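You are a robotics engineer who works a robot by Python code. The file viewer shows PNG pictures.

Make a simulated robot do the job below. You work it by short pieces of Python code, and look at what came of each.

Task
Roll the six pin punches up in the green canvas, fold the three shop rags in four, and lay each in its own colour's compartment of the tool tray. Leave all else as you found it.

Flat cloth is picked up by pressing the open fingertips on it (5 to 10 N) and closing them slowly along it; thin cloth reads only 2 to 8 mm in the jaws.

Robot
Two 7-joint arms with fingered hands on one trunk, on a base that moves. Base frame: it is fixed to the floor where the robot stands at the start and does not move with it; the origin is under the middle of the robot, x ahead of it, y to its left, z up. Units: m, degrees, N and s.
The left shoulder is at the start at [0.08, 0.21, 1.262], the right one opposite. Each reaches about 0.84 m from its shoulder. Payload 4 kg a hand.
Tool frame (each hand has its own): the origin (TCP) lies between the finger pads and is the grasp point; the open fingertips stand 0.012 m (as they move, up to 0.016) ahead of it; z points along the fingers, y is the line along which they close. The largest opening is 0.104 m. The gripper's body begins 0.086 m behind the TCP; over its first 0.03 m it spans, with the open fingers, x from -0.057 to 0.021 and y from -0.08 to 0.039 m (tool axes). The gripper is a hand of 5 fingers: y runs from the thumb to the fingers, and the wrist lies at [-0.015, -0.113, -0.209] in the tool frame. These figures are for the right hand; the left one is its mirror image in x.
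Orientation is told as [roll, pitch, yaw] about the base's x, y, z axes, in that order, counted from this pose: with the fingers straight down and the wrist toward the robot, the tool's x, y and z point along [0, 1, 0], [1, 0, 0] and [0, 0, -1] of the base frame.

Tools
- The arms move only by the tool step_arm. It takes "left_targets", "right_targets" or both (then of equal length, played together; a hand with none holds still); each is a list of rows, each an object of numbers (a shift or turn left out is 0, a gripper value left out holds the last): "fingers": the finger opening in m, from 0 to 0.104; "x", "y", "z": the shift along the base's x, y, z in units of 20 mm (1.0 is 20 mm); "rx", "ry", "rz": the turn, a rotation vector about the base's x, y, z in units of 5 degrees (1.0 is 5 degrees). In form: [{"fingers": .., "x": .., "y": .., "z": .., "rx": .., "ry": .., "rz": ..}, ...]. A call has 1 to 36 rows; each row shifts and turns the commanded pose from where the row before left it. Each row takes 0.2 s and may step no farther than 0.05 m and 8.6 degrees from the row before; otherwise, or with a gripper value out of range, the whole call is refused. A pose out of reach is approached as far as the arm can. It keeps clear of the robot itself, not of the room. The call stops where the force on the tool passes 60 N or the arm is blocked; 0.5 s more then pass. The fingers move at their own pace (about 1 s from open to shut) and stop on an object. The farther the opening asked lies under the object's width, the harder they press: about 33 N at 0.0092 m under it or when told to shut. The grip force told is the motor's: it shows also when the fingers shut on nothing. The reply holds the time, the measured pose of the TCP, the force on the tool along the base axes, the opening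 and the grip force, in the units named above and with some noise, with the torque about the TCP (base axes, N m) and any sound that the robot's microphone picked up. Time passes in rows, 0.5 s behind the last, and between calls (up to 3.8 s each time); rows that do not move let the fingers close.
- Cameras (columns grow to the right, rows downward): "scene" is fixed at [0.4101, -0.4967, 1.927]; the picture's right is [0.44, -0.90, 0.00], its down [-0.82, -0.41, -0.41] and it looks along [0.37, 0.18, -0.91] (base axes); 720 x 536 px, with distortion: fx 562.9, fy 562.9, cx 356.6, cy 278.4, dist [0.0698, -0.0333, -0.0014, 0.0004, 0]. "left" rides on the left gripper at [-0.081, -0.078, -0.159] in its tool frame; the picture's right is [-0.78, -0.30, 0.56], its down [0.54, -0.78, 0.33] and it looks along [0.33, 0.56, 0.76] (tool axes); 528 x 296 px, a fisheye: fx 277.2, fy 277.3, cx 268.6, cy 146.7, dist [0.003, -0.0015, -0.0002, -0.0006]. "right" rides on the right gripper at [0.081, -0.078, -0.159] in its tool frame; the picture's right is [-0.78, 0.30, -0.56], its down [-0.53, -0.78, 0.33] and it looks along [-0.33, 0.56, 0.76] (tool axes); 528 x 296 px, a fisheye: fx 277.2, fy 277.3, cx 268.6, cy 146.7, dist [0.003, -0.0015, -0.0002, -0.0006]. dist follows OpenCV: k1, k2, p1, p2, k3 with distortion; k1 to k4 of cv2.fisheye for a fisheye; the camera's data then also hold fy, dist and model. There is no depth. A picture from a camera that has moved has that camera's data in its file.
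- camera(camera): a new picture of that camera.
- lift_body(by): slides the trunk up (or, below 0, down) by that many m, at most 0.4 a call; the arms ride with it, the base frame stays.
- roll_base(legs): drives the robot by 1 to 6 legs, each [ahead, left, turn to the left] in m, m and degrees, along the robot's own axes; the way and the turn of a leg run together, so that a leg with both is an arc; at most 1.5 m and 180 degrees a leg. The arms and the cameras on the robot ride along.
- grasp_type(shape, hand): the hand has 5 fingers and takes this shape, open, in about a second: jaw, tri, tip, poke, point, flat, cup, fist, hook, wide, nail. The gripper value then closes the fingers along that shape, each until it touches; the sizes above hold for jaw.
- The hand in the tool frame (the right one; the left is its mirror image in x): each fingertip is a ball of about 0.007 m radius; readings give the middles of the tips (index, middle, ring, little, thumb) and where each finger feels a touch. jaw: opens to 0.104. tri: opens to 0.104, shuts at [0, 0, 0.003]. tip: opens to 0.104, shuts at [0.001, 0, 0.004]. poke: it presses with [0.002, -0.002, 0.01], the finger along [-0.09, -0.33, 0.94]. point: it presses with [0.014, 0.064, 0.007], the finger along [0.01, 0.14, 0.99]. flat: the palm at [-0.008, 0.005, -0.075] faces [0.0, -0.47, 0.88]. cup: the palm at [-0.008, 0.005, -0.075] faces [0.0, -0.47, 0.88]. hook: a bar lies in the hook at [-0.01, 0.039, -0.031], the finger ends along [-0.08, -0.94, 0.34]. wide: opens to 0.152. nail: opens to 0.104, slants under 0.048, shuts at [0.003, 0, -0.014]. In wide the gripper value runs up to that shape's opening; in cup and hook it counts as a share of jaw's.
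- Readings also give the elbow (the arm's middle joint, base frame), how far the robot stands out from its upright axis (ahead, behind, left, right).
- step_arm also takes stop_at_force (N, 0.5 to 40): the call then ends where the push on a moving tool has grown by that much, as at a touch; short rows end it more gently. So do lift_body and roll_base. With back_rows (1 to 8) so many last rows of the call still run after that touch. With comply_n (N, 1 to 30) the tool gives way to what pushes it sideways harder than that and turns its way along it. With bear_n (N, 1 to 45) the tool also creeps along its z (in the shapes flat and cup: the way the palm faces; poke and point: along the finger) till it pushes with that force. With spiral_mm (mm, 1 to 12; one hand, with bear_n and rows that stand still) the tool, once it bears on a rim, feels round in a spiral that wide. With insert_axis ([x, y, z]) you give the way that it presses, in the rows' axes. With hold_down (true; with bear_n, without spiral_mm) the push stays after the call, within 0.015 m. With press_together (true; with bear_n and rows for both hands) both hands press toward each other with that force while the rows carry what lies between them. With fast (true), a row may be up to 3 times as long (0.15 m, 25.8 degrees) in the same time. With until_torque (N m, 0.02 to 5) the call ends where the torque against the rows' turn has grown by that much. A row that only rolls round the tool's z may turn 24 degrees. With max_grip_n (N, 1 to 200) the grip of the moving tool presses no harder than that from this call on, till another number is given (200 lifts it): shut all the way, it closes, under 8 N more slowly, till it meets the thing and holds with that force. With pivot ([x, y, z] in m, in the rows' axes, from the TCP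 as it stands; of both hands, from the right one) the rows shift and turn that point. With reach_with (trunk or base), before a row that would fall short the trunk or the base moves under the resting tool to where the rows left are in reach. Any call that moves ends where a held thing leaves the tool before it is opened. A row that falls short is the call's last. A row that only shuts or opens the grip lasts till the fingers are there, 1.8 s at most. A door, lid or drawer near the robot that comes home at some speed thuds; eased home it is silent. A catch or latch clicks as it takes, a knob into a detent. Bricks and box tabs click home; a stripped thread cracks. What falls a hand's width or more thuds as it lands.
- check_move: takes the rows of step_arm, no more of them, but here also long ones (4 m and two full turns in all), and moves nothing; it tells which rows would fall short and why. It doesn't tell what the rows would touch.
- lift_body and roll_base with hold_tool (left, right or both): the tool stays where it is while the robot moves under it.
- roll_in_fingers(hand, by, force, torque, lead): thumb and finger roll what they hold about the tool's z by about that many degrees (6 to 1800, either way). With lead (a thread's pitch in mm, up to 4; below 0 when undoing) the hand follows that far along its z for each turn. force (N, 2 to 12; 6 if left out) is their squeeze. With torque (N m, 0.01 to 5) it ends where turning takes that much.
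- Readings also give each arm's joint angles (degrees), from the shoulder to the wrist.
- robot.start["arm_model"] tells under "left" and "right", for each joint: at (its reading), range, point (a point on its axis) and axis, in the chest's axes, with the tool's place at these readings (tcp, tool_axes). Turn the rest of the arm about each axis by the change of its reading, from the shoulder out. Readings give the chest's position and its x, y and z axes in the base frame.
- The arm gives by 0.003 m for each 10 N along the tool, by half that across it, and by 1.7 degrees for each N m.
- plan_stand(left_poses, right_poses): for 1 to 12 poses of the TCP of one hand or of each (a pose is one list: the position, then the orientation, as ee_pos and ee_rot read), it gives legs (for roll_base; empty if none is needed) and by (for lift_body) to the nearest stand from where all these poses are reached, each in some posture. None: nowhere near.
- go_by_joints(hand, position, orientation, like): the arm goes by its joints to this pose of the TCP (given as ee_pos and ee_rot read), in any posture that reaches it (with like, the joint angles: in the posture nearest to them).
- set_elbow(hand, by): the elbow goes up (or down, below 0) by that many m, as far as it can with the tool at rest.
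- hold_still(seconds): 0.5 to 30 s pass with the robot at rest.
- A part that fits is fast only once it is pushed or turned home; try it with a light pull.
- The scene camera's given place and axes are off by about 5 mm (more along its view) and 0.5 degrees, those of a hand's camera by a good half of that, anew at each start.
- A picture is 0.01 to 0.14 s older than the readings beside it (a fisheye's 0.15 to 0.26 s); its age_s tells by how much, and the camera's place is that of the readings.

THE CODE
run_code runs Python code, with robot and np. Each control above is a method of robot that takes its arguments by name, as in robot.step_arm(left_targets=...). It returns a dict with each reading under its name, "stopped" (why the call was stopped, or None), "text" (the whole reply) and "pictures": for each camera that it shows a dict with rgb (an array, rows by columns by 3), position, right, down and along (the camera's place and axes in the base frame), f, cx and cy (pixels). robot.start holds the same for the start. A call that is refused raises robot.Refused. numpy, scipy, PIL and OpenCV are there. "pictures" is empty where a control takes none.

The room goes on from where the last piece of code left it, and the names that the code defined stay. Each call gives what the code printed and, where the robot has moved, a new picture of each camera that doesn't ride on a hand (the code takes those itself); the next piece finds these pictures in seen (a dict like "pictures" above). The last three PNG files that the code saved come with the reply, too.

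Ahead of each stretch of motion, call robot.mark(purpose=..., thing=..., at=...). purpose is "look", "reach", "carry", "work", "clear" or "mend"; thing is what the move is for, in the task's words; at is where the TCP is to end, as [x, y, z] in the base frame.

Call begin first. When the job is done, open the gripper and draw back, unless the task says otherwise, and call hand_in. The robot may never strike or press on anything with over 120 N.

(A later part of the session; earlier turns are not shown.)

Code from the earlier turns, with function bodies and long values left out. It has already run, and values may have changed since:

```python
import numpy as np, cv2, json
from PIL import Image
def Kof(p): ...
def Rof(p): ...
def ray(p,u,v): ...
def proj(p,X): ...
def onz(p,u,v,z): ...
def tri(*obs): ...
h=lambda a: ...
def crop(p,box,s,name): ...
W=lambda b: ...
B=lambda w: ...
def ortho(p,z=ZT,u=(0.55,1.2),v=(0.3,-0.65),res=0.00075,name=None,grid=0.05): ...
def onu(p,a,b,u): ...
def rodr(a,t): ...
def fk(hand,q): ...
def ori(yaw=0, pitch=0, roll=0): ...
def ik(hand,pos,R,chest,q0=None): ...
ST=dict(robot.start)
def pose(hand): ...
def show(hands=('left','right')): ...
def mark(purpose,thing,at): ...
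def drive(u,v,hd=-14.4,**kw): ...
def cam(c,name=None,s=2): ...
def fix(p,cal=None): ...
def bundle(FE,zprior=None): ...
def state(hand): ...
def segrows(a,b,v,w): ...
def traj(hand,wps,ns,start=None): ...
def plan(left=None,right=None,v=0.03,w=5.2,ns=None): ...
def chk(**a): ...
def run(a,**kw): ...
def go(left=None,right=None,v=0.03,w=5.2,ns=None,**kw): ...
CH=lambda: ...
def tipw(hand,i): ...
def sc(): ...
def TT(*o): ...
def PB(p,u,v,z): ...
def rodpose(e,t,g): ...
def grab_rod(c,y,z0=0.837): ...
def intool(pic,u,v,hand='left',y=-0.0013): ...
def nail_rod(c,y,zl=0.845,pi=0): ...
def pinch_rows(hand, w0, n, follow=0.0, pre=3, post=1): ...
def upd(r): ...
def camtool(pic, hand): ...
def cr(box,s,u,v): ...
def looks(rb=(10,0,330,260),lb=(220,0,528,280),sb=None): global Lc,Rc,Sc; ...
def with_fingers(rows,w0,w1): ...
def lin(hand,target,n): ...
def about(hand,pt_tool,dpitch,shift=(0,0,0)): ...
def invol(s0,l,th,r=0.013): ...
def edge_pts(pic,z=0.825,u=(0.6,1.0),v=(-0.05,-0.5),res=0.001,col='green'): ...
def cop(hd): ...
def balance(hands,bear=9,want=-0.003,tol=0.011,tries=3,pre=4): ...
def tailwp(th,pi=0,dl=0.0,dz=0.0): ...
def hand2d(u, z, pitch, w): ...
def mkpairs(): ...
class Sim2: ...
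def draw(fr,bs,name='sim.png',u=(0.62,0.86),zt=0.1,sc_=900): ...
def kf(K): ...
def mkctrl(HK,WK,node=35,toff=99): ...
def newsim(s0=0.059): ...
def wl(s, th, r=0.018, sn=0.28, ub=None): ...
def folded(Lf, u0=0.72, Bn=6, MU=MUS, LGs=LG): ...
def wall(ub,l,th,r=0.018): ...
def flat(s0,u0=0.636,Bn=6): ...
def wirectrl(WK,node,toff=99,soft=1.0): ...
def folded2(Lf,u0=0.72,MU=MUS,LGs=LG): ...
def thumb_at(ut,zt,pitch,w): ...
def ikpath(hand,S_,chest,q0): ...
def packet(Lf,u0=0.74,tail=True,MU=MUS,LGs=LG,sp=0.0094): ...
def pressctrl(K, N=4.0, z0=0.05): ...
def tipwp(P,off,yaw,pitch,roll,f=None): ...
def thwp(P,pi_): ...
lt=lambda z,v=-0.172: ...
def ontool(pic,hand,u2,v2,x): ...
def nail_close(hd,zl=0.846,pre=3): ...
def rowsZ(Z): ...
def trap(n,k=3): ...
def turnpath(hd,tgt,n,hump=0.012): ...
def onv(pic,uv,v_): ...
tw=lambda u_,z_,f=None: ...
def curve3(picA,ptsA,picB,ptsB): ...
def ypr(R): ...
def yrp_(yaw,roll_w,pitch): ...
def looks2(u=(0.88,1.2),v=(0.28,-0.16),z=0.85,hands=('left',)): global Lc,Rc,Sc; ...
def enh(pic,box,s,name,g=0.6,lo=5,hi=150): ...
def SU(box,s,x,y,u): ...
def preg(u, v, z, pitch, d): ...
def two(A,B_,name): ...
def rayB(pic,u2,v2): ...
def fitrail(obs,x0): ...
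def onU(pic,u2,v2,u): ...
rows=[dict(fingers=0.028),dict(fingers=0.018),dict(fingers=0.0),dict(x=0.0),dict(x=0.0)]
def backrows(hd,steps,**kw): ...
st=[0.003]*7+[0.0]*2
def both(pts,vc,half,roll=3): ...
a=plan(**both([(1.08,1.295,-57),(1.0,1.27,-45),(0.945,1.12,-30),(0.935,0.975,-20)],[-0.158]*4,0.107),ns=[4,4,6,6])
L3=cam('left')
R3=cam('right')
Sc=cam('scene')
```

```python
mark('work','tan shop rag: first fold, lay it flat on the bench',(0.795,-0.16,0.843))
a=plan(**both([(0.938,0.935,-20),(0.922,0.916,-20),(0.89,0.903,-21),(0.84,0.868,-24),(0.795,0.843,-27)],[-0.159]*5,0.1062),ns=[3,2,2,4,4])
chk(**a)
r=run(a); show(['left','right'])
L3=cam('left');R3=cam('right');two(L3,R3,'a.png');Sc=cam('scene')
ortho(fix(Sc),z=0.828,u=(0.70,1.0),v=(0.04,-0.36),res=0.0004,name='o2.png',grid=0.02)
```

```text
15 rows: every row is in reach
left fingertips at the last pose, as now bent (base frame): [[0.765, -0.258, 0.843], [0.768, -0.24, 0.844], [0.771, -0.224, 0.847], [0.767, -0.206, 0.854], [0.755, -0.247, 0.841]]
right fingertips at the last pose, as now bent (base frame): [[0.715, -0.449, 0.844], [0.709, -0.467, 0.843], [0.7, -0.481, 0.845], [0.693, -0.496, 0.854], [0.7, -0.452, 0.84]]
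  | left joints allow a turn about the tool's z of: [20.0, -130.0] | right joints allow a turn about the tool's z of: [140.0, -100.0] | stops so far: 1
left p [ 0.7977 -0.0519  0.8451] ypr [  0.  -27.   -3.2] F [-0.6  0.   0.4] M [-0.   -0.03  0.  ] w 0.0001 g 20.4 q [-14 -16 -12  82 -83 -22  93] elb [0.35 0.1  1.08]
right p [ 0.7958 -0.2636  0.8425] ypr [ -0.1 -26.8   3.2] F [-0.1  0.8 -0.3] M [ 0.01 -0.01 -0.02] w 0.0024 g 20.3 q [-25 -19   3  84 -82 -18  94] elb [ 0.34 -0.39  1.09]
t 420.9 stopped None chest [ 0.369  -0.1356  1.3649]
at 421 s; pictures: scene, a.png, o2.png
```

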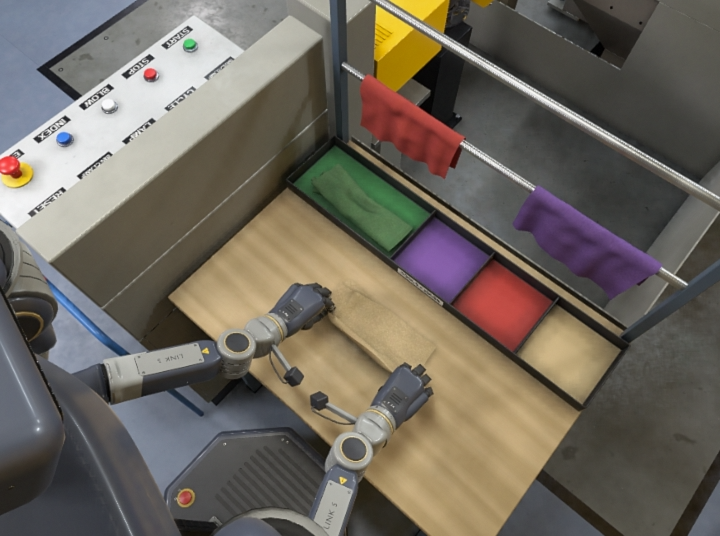

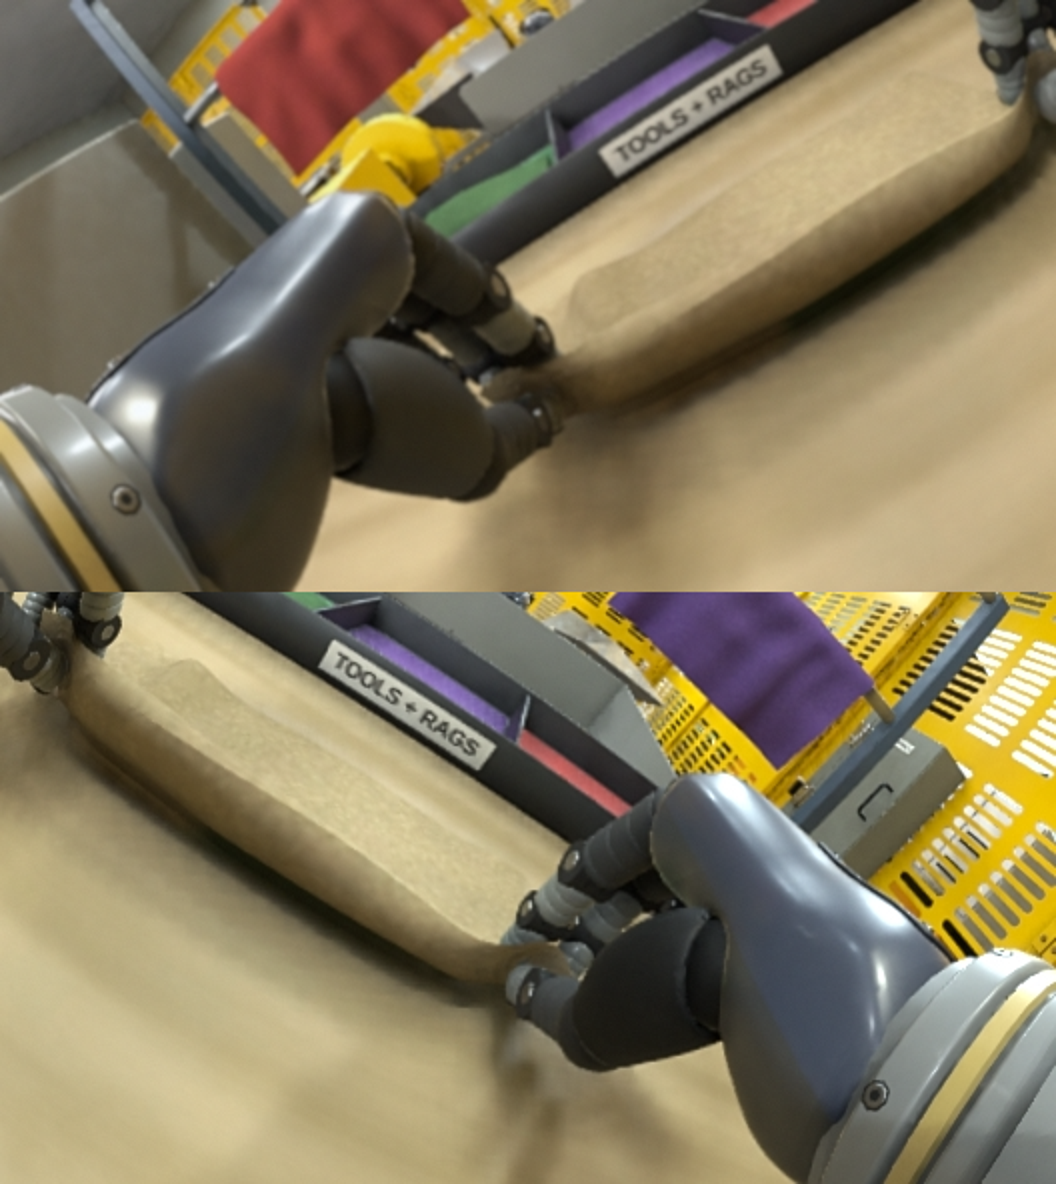

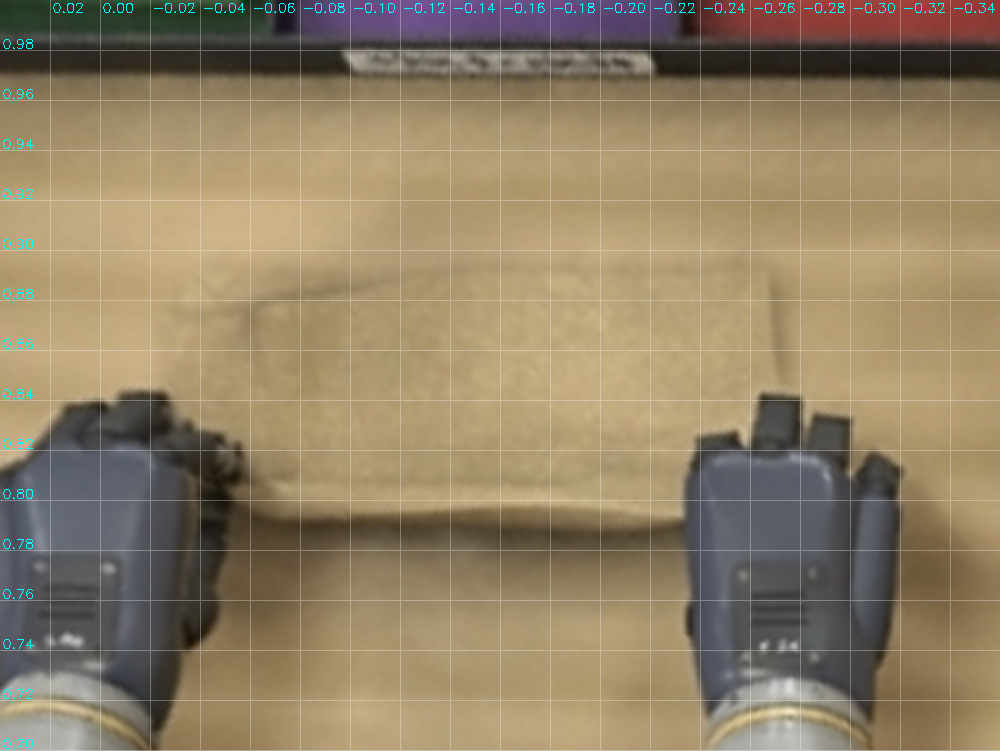

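```python
def avg(c,n=6):
    p=cam(c);q=dict(p);q['rgb']=np.mean([p['rgb'].astype(float)]+[cam(c)['rgb'].astype(float) for _ in range(n-1)],0).astype(np.float32);return q
def hp(im,sig=25,gain=5):
    im=im.astype(np.float32);g=im.mean(2);b=cv2.GaussianBlur(g,(0,0),sig)
    c=im/(g[...,None]+1);cm=np.median(c.reshape(-1,3),0)
    out=128+gain*(g-b)[...,None]+ (c-cm)*900
    return np.clip(out,0,255).astype(np.uint8)
def oe(S,z=0.828,u=(0.74,0.96),v=(0.02,-0.32),res=0.0003,name='o2.png',gain=5,sig=40):
    raw=ortho(fix(S),z=z,u=u,v=v,res=res,grid=0)
    im=hp(raw,sig,gain)
    for a_ in np.arange(np.ceil(u[0]/0.02)*0.02,u[1],0.02):
        r_=int(round((u[1]-a_)/res));cv2.line(im,(0,r_),(15,r_),(0,255,255),1);cv2.putText(im,'%.2f'%a_,(16,r_+4),0,0.45,(0,255,255),1)
    for a_ in np.arange(np.ceil(v[1]/0.02)*0.02,v[0],0.02):
        c_=int(round((v[0]-a_)/res));cv2.line(im,(c_,0),(c_,15),(0,255,255),1);cv2.putText(im,'%.2f'%a_,(c_-20,28),0,0.45,(0,255,255),1)
    Image.fromarray(im).save(name);return raw
SA=avg('scene',8);oe(SA)
LA=avg('left');RA=avg('right')
im=np.concatenate([cv2.resize(hp(LA['rgb'][10:230,240:528],12,3),None,fx=3.5,fy=3.5,interpolation=cv2.INTER_CUBIC),cv2.resize(hp(RA['rgb'][10:230,0:288],12,3),None,fx=3.5,fy=3.5,interpolation=cv2.INTER_CUBIC)],0);Image.fromarray(im).save('a.png')
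```

```text
at 421 s; pictures: o2.png, a.png
```

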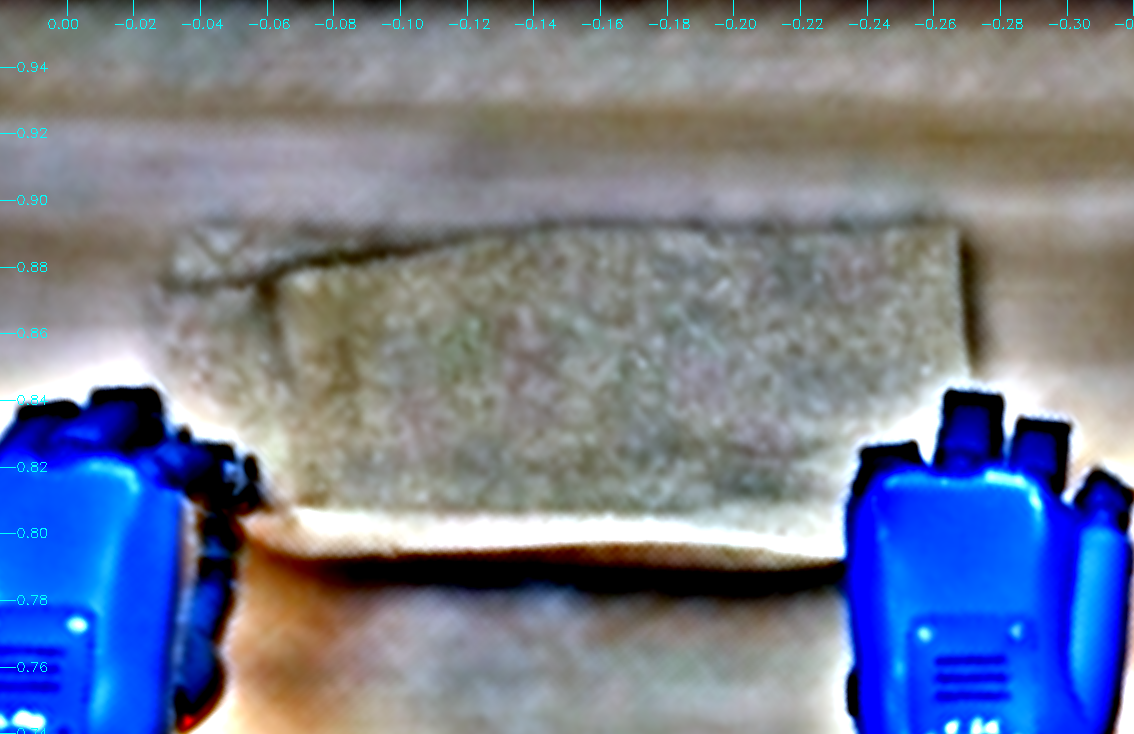

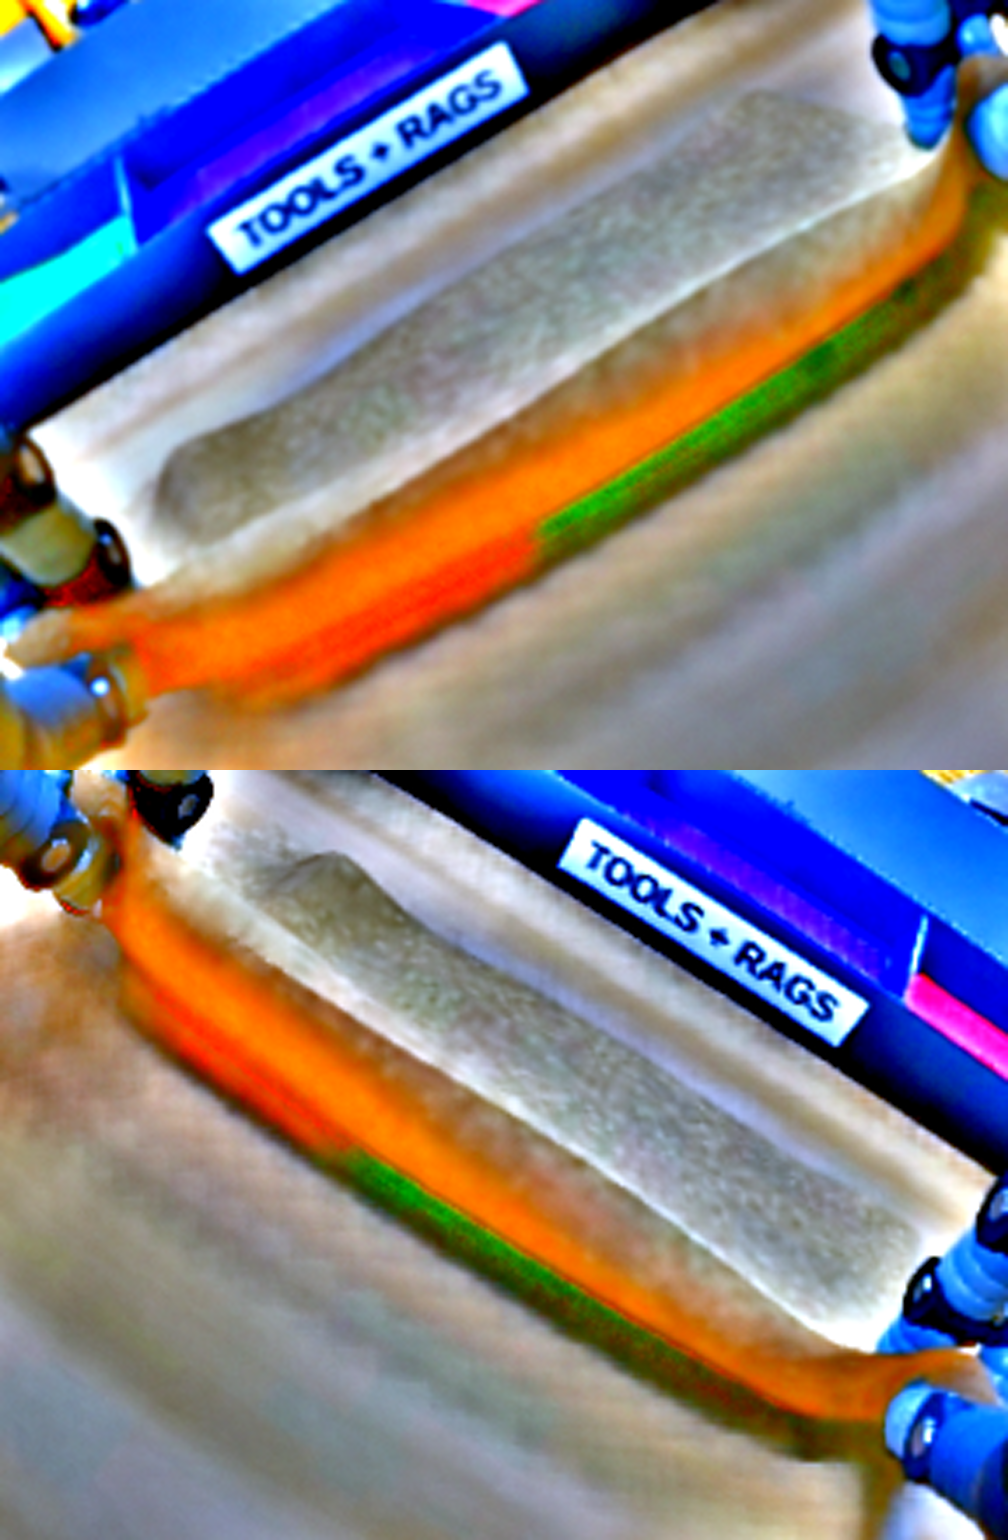

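```python
mark('clear','tan shop rag',(0.775,-0.16,0.88))
a={}
for hd in ('left','right'):
    rows=[dict(fingers=0.014),dict(fingers=0.026)]+backrows(hd,[0.006,0.012])
    rows[2]['fingers']=0.036
    a[hd+'_targets']=rows
run(a)
mark('reach','tan shop rag: middle of the halved strip',(0.835,-0.152,0.834))
a=plan(left=[(0.775,-0.01,0.89,-6,-18,-2),(0.79,0.025,0.90,-12,-10,0)],right=[(0.79,-0.24,0.895,35,-15,2),(0.835,-0.153,0.885,90,0,0)],ns=[6,8])
chk(**a); run(a); show(['left','right'])
SA=avg('scene',8);oe(SA)
L3=cam('left');R3=cam('right');two(L3,R3,'a.png')
```

```text
| left joints allow a turn about the tool's z of: [20.0, -130.0] | right joints allow a turn about the tool's z of: [140.0, -60.0] | stops so far: 1
14 rows: every row is in reach
left fingertips at the last pose, as now bent (base frame): [[0.79, -0.191, 0.902], [0.798, -0.176, 0.902], [0.806, -0.161, 0.906], [0.812, -0.147, 0.918], [0.748, -0.163, 0.894]]
right fingertips at the last pose, as now bent (base frame): [[0.771, -0.331, 0.881], [0.788, -0.335, 0.881], [0.803, -0.339, 0.885], [0.82, -0.34, 0.897], [0.764, -0.382, 0.882]]
Traceback (most recent call last):
  File "code157", line 10, in <module>
    chk(**a); run(a); show(['left','right'])
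              ~~~^^^
  File "code9", line 42, in run
    r=upd(robot.step_arm(**{k:x[i:i+36] for k,x in a.items()},**kw)); LOG.append(r['text'])
          ~~~~~~~~~~~~~~^^^^^^^^^^^^^^^^^^^^^^^^^^^^^^^^^^^^^^^^^^^
Refused: row 8 steps farther than a row can; nothing moved
at 423 s; pictures: scene
```

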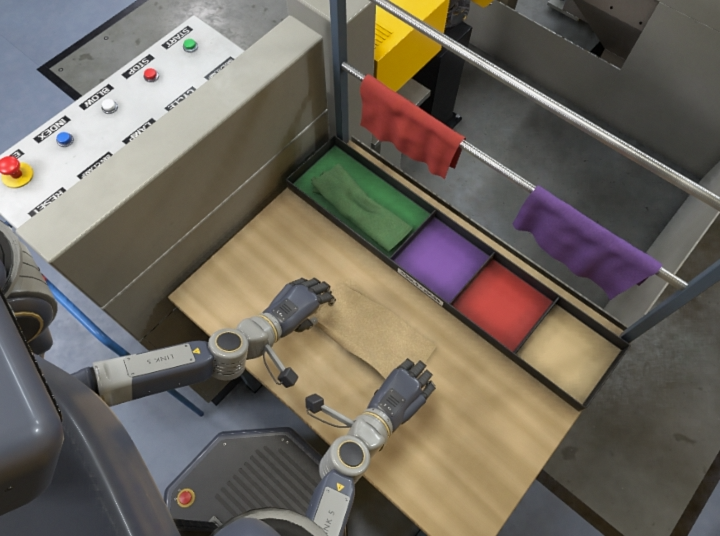

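```python
SA=avg('scene',8);oe(SA,gain=4)
L3=cam('left');R3=cam('right');two(L3,R3,'a.png');show(['left','right'])
```

```text
left p [ 0.7885 -0.0487  0.8587] ypr [  0.  -27.   -3.2] F [ 0.  -0.1  0.2] M [-0.03  0.03  0.04] w 0.0357 g 0.0 q [-14 -19 -12  87 -79 -22  88] elb [0.34 0.1  1.09]
right p [ 0.7856 -0.2646  0.859 ] ypr [  0.  -26.8   2.9] F [-0.7 -0.7  0.1] M [-0.02 -0.    0.02] w 0.0357 g 0.0 q [-26 -22   2  89 -76 -19  88] elb [ 0.33 -0.4   1.09]
t 423.1 stopped None chest [ 0.3682 -0.1373  1.3646]
at 423 s; pictures: o2.png, a.png
```

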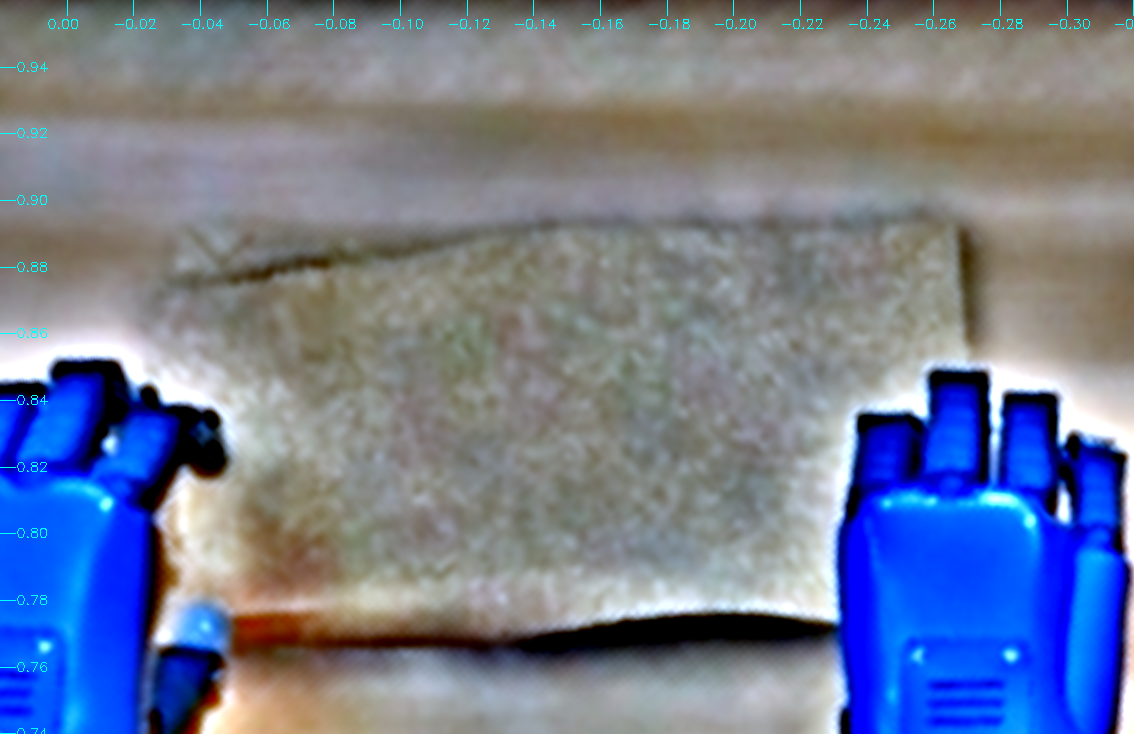

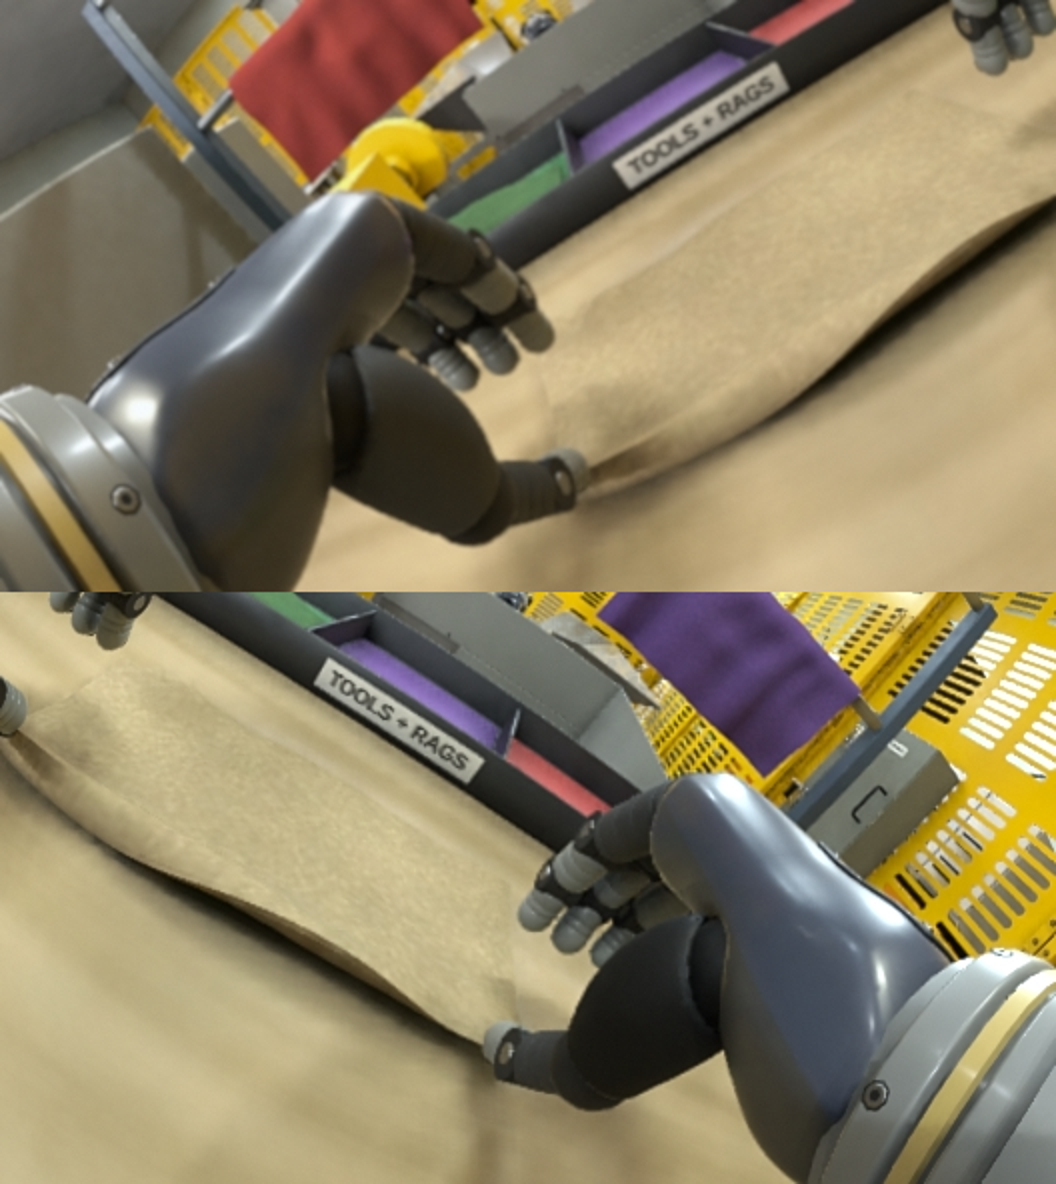

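```python
def maxrow(a):
    return (round(max(np.linalg.norm([r_.get(k,0) for k in 'xyz']) for x in a.values() for r_ in x)*20,1),round(max(np.linalg.norm([r_.get(k,0) for k in ('rx','ry','rz')]) for x in a.values() for r_ in x)*5,1))
a=plan(left=[(0.78,-0.01,0.885,-6,-18,-2),(0.79,0.025,0.895,-12,-10,0),(0.79,0.025,0.895,-12,-10,0)],right=[(0.795,-0.235,0.885,36,-15,2,0.04),(0.822,-0.153,0.862,88,-1,0),(0.822,-0.152,0.842,90,0,0)],ns=[7,9,3])
print(maxrow(a));chk(**a); run(a); show(['left','right'])
SA=avg('scene',8);oe(SA,gain=4)
L3=cam('left');R3=cam('right');two(L3,R3,'a.png')
```

```text
(np.float64(13.1), np.float64(7.5))
19 rows: every row is in reach
left fingertips at the last pose, as now bent (base frame): [[0.79, -0.192, 0.897], [0.798, -0.176, 0.897], [0.806, -0.161, 0.901], [0.811, -0.147, 0.913], [0.748, -0.164, 0.889]]
right fingertips at the last pose, as now bent (base frame): [[0.759, -0.327, 0.838], [0.775, -0.331, 0.838], [0.791, -0.335, 0.842], [0.807, -0.336, 0.854], [0.752, -0.378, 0.839]]
  | left joints allow a turn about the tool's z of: [70.0, -230.0] | right joints allow a turn about the tool's z of: [200.0, -60.0] | stops so far: 1
left p [0.7906 0.021  0.896 ] ypr [-12. -10.   0.] F [-0.3 -0.3  0.2] M [-0.02 -0.05  0.  ] w 0.0357 g 0.0 q [-50 -21  33 103   5 -38   9] elb [0.36 0.16 1.09]
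right p [ 0.8239 -0.1525  0.842 ] ypr [89.9  0.1  0.1] F [-0.6  0.3 -0.4] M [ 0.   -0.04 -0.02] w 0.0391 g 0.1 q [-24  24  19  58  30 -78 -90] elb [ 0.54 -0.3   1.08]
t 431.5 stopped None chest [ 0.3702 -0.1355  1.3645]
at 431 s; pictures: scene, o2.png, a.png
```

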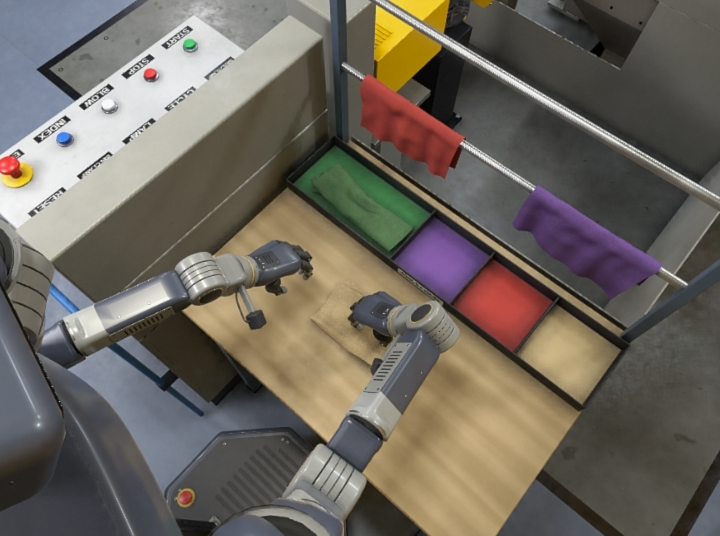

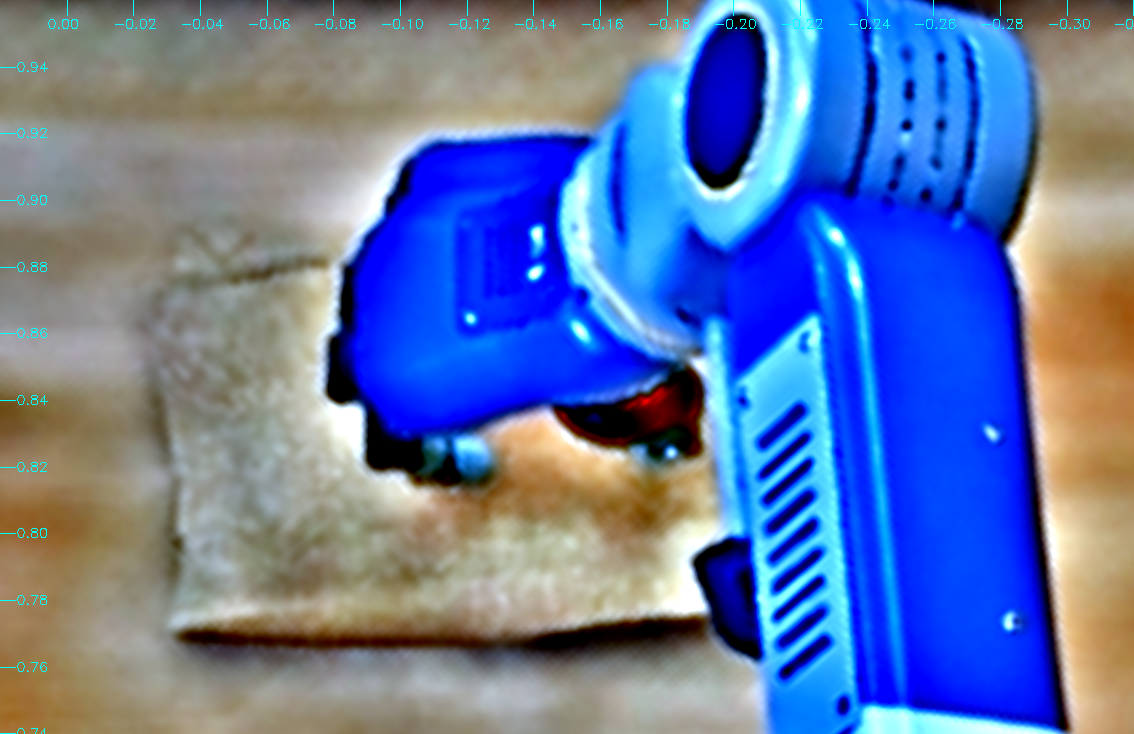

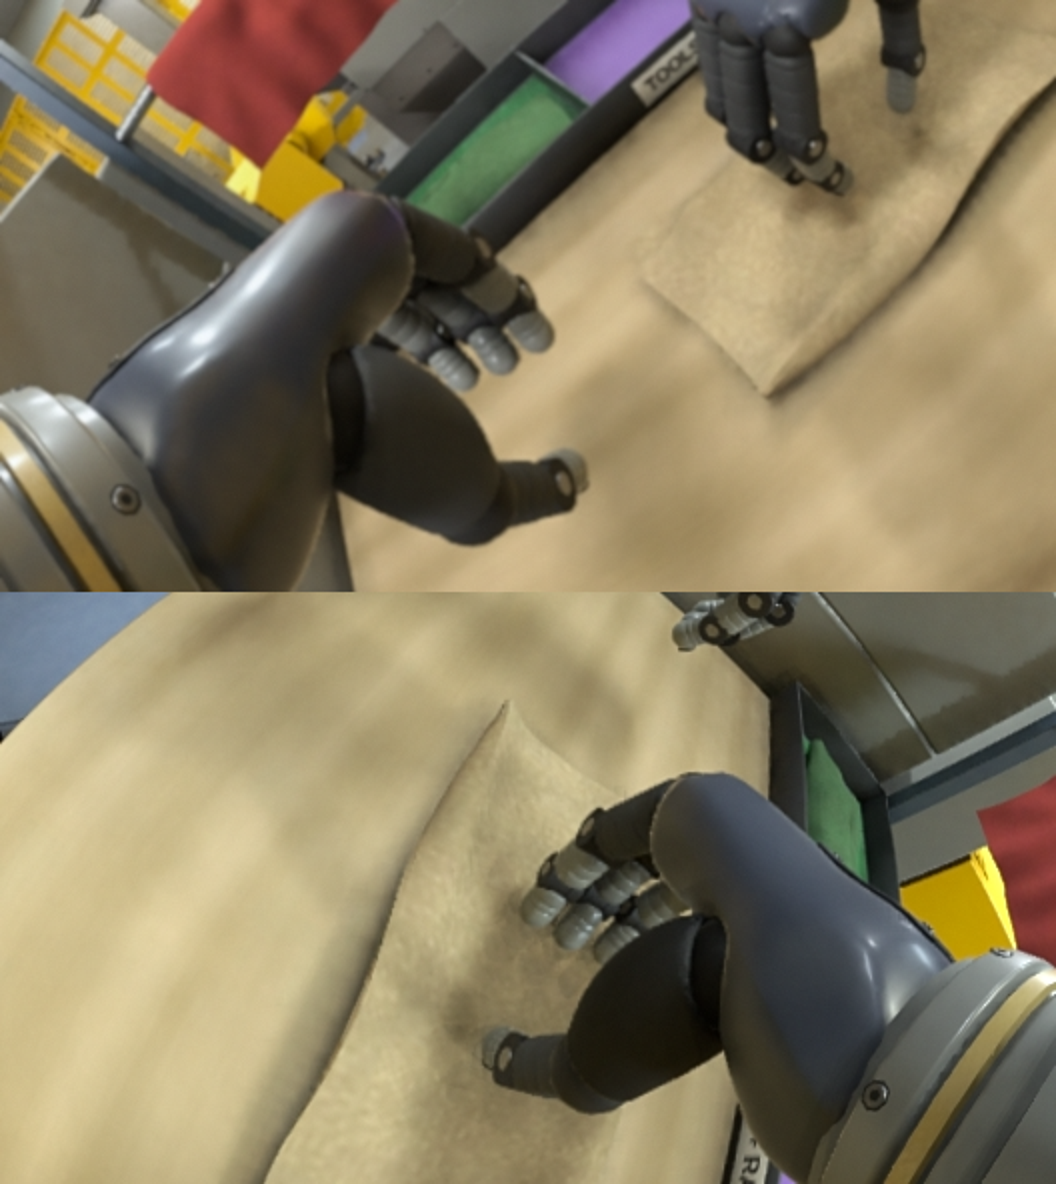

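```python
mark('work','tan shop rag: pinch the middle for the second fold',(0.823,-0.152,0.832))
run({'right_targets':[dict(z=-0.2),dict(z=-0.15)]})
ok=balance(['right'],bear=9); print(ok)
r=run({'right_targets':pinch_rows('right',0.04,8,0,pre=0)},bear_n=9,max_grip_n=22); show(['right'])
print(ST['right_fingertips'],ST.get('right_touch'))
L3=cam('left');R3=cam('right');two(L3,R3,'a.png')
```

```text
| right joints allow a turn about the tool's z of: [200.0, -60.0] | stops so far: 1
  | left_mean force: [-0.07, 0.06, -0.02] | right_mean force: [-1.1, 0.13, 6.22] | right joints allow a turn about the tool's z of: [200.0, -60.0] | stops so far: 1
cop {'right': np.float64(-0.0036)} {'right': array([ 0.834, 89.9  ,  0.   ])} {'right': None}
True
  | left_mean force: [-0.12, 0.01, 0.01] | right_mean force: [0.13, 0.71, 8.52] | right joints allow a turn about the tool's z of: [200.0, -50.0] | stops so far: 1
right p [ 0.825  -0.1534  0.8317] ypr [89.8 -0.2 -0.1] F [ 0.6 -0.8 10.2] M [ 0.08  0.01 -0.01] w 0.0126 g 22.5 q [-23  24  19  55  30 -76 -92] elb [ 0.54 -0.3   1.08]
t 436.1 stopped None chest [ 0.3701 -0.1367  1.3663]
[[0.0058, 0.0115, 0.0035], [-0.0107, 0.012, 0.0027], [-0.0279, 0.0102, 0.0009], [-0.0426, 0.0124, -0.012], [0.0009, -0.0035, -0.0002]] None
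at 436 s; pictures: scene, a.png
```

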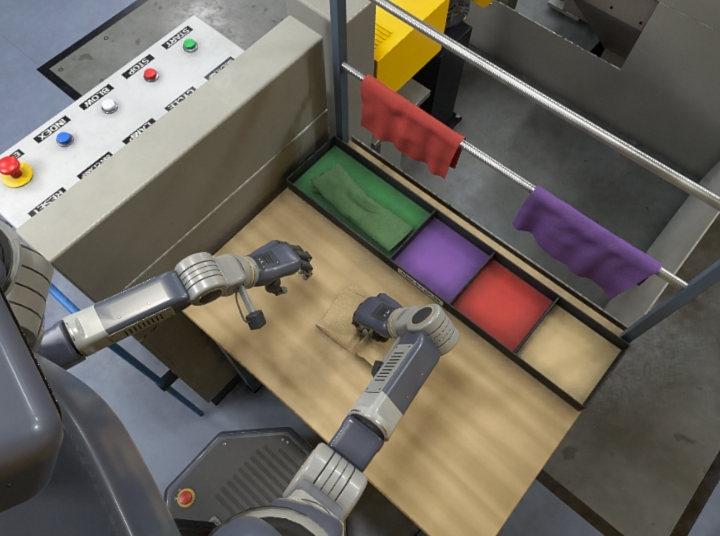

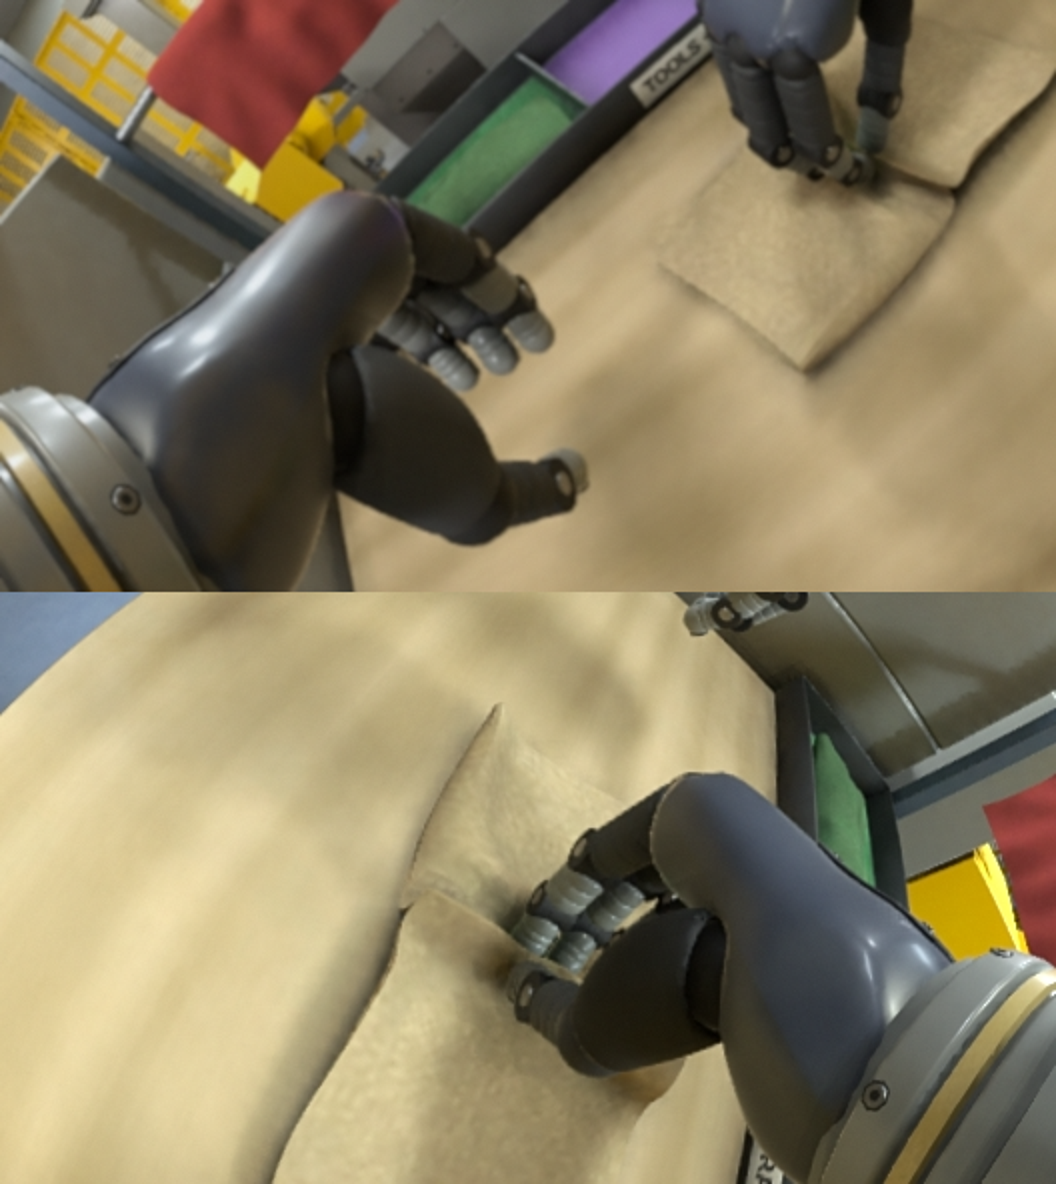

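```python
mark('carry','tan shop rag',(1.01,-0.47,0.85))
r=run({'right_targets':[dict(z=z) for z in (0.4,0.5,0.7,0.8,0.7,0.4)]}); show(['right'])
print(ST['right_fingertips'],ST.get('right_touch'))
L3=cam('left');R3=cam('right');two(L3,R3,'a.png')
```

```text
| right joints allow a turn about the tool's z of: [230.0, -110.0] | stops so far: 1
right p [ 0.821  -0.1537  0.8975] ypr [89.8 -0.2  0. ] F [-0.3  0.3 -1.4] M [ 0.01 -0.03  0.03] w 0.0085 g 22.0 q [-24  23  18  69  30 -87 -84] elb [ 0.53 -0.3   1.08]
t 437.6 stopped None chest [ 0.3709 -0.135   1.3646]
[[0.0046, 0.0128, 0.0035], [-0.0106, 0.0113, 0.0035], [-0.0282, 0.0079, 0.001], [-0.0421, 0.0098, -0.0117], [0.0009, -0.0035, -0.0002]] None
at 438 s; pictures: scene, a.png
```

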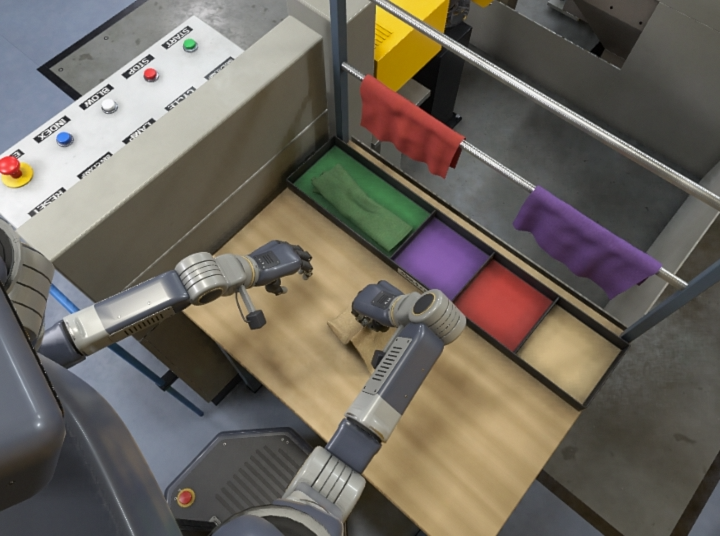

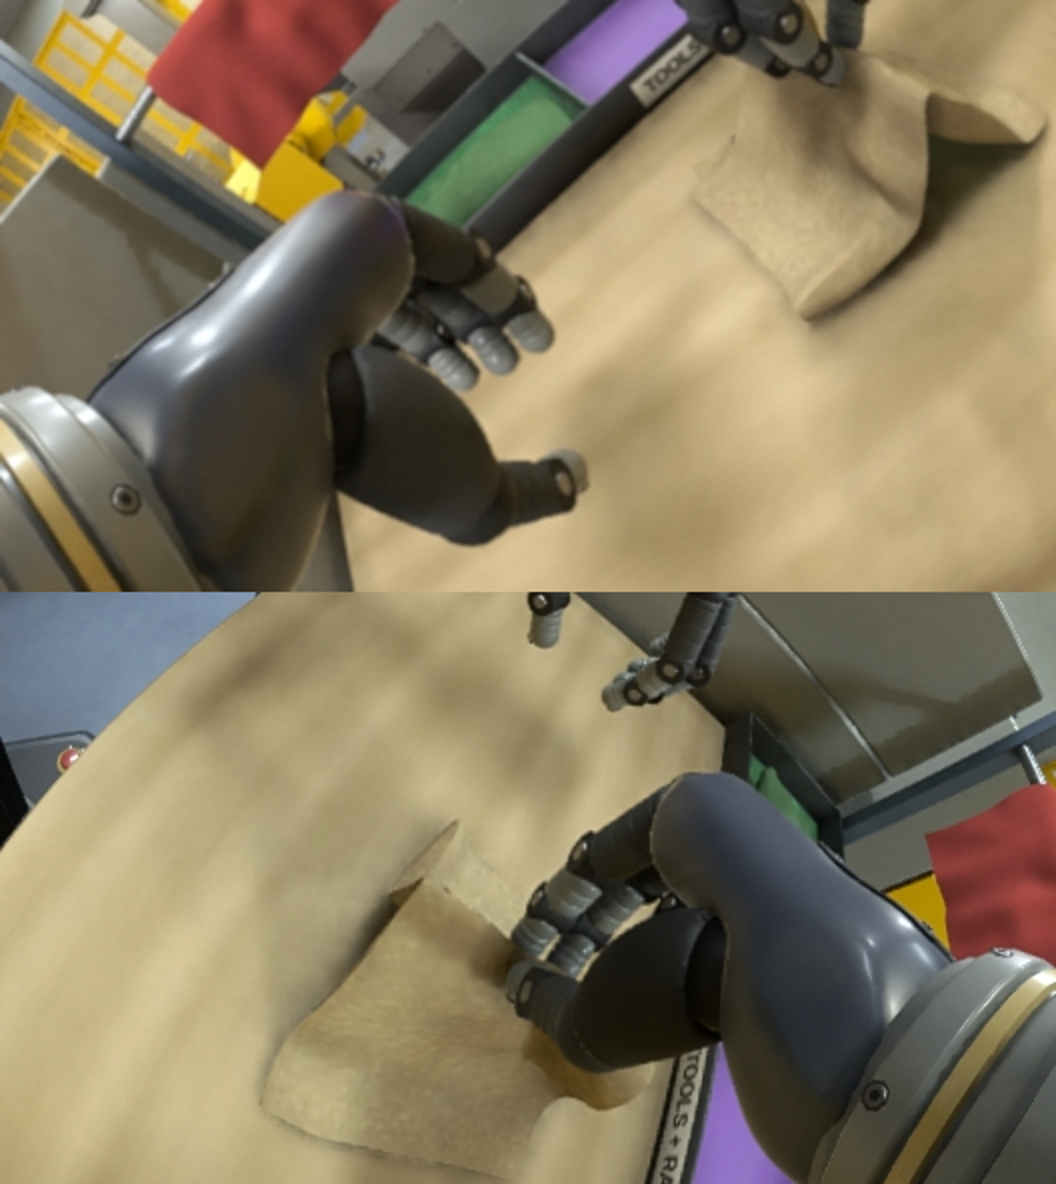

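```python
a=plan(right=[(0.825,-0.158,0.955,86,0,0),(0.84,-0.20,0.975,45,-5,0),(0.87,-0.26,0.975,0,-10,0)],left=[(0.79,0.021,0.92,-12,-12,0),(0.80,0.0,0.96,-12,-14,0),(0.81,-0.03,0.97,-12,-14,0)],ns=[4,7,8])
print(maxrow(a));chk(**a); run(a); show(['left','right'])
L3=avg('left',3);R3=avg('right',3)
for p in (L3,R3): p['rgb']=p['rgb'].astype(np.uint8)
two(L3,R3,'a.png');Sc=cam('scene');crop(Sc,(340,230,520,410),5,'s.png')
```

```text
(np.float64(19.5), np.float64(7.5))
19 rows: every row is in reach
left fingertips at the last pose, as now bent (base frame): [[0.796, -0.246, 0.973], [0.804, -0.231, 0.973], [0.811, -0.216, 0.977], [0.816, -0.201, 0.989], [0.754, -0.219, 0.962]]
right fingertips at the last pose, as now bent (base frame): [[0.794, -0.467, 0.972], [0.788, -0.482, 0.973], [0.78, -0.497, 0.974], [0.776, -0.512, 0.987], [0.777, -0.466, 0.974]]
  | left joints allow a turn about the tool's z of: [110.0, -220.0] | right joints allow a turn about the tool's z of: [180.0, -220.0] | stops so far: 1
left p [ 0.8097 -0.0292  0.9713] ypr [-12.1 -14.2  -0.3] F [-0.3 -0.2 -0.3] M [0. 0. 0.] w 0.0357 g 0.0 q [-49 -14  28 112  -4 -49  14] elb [0.38 0.13 1.08]
right p [ 0.8708 -0.259   0.9743] ypr [ 0.2 -9.8  0.1] F [-0.2  0.4  0.1] M [-0.   -0.03 -0.02] w 0.0084 g 22.2 q [-35   4  21 101 -12 -59  14] elb [ 0.44 -0.34  1.06]
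t 442.0 stopped None chest [ 0.3697 -0.1362  1.3643]
at 444 s; pictures: scene, a.png, s.png
```

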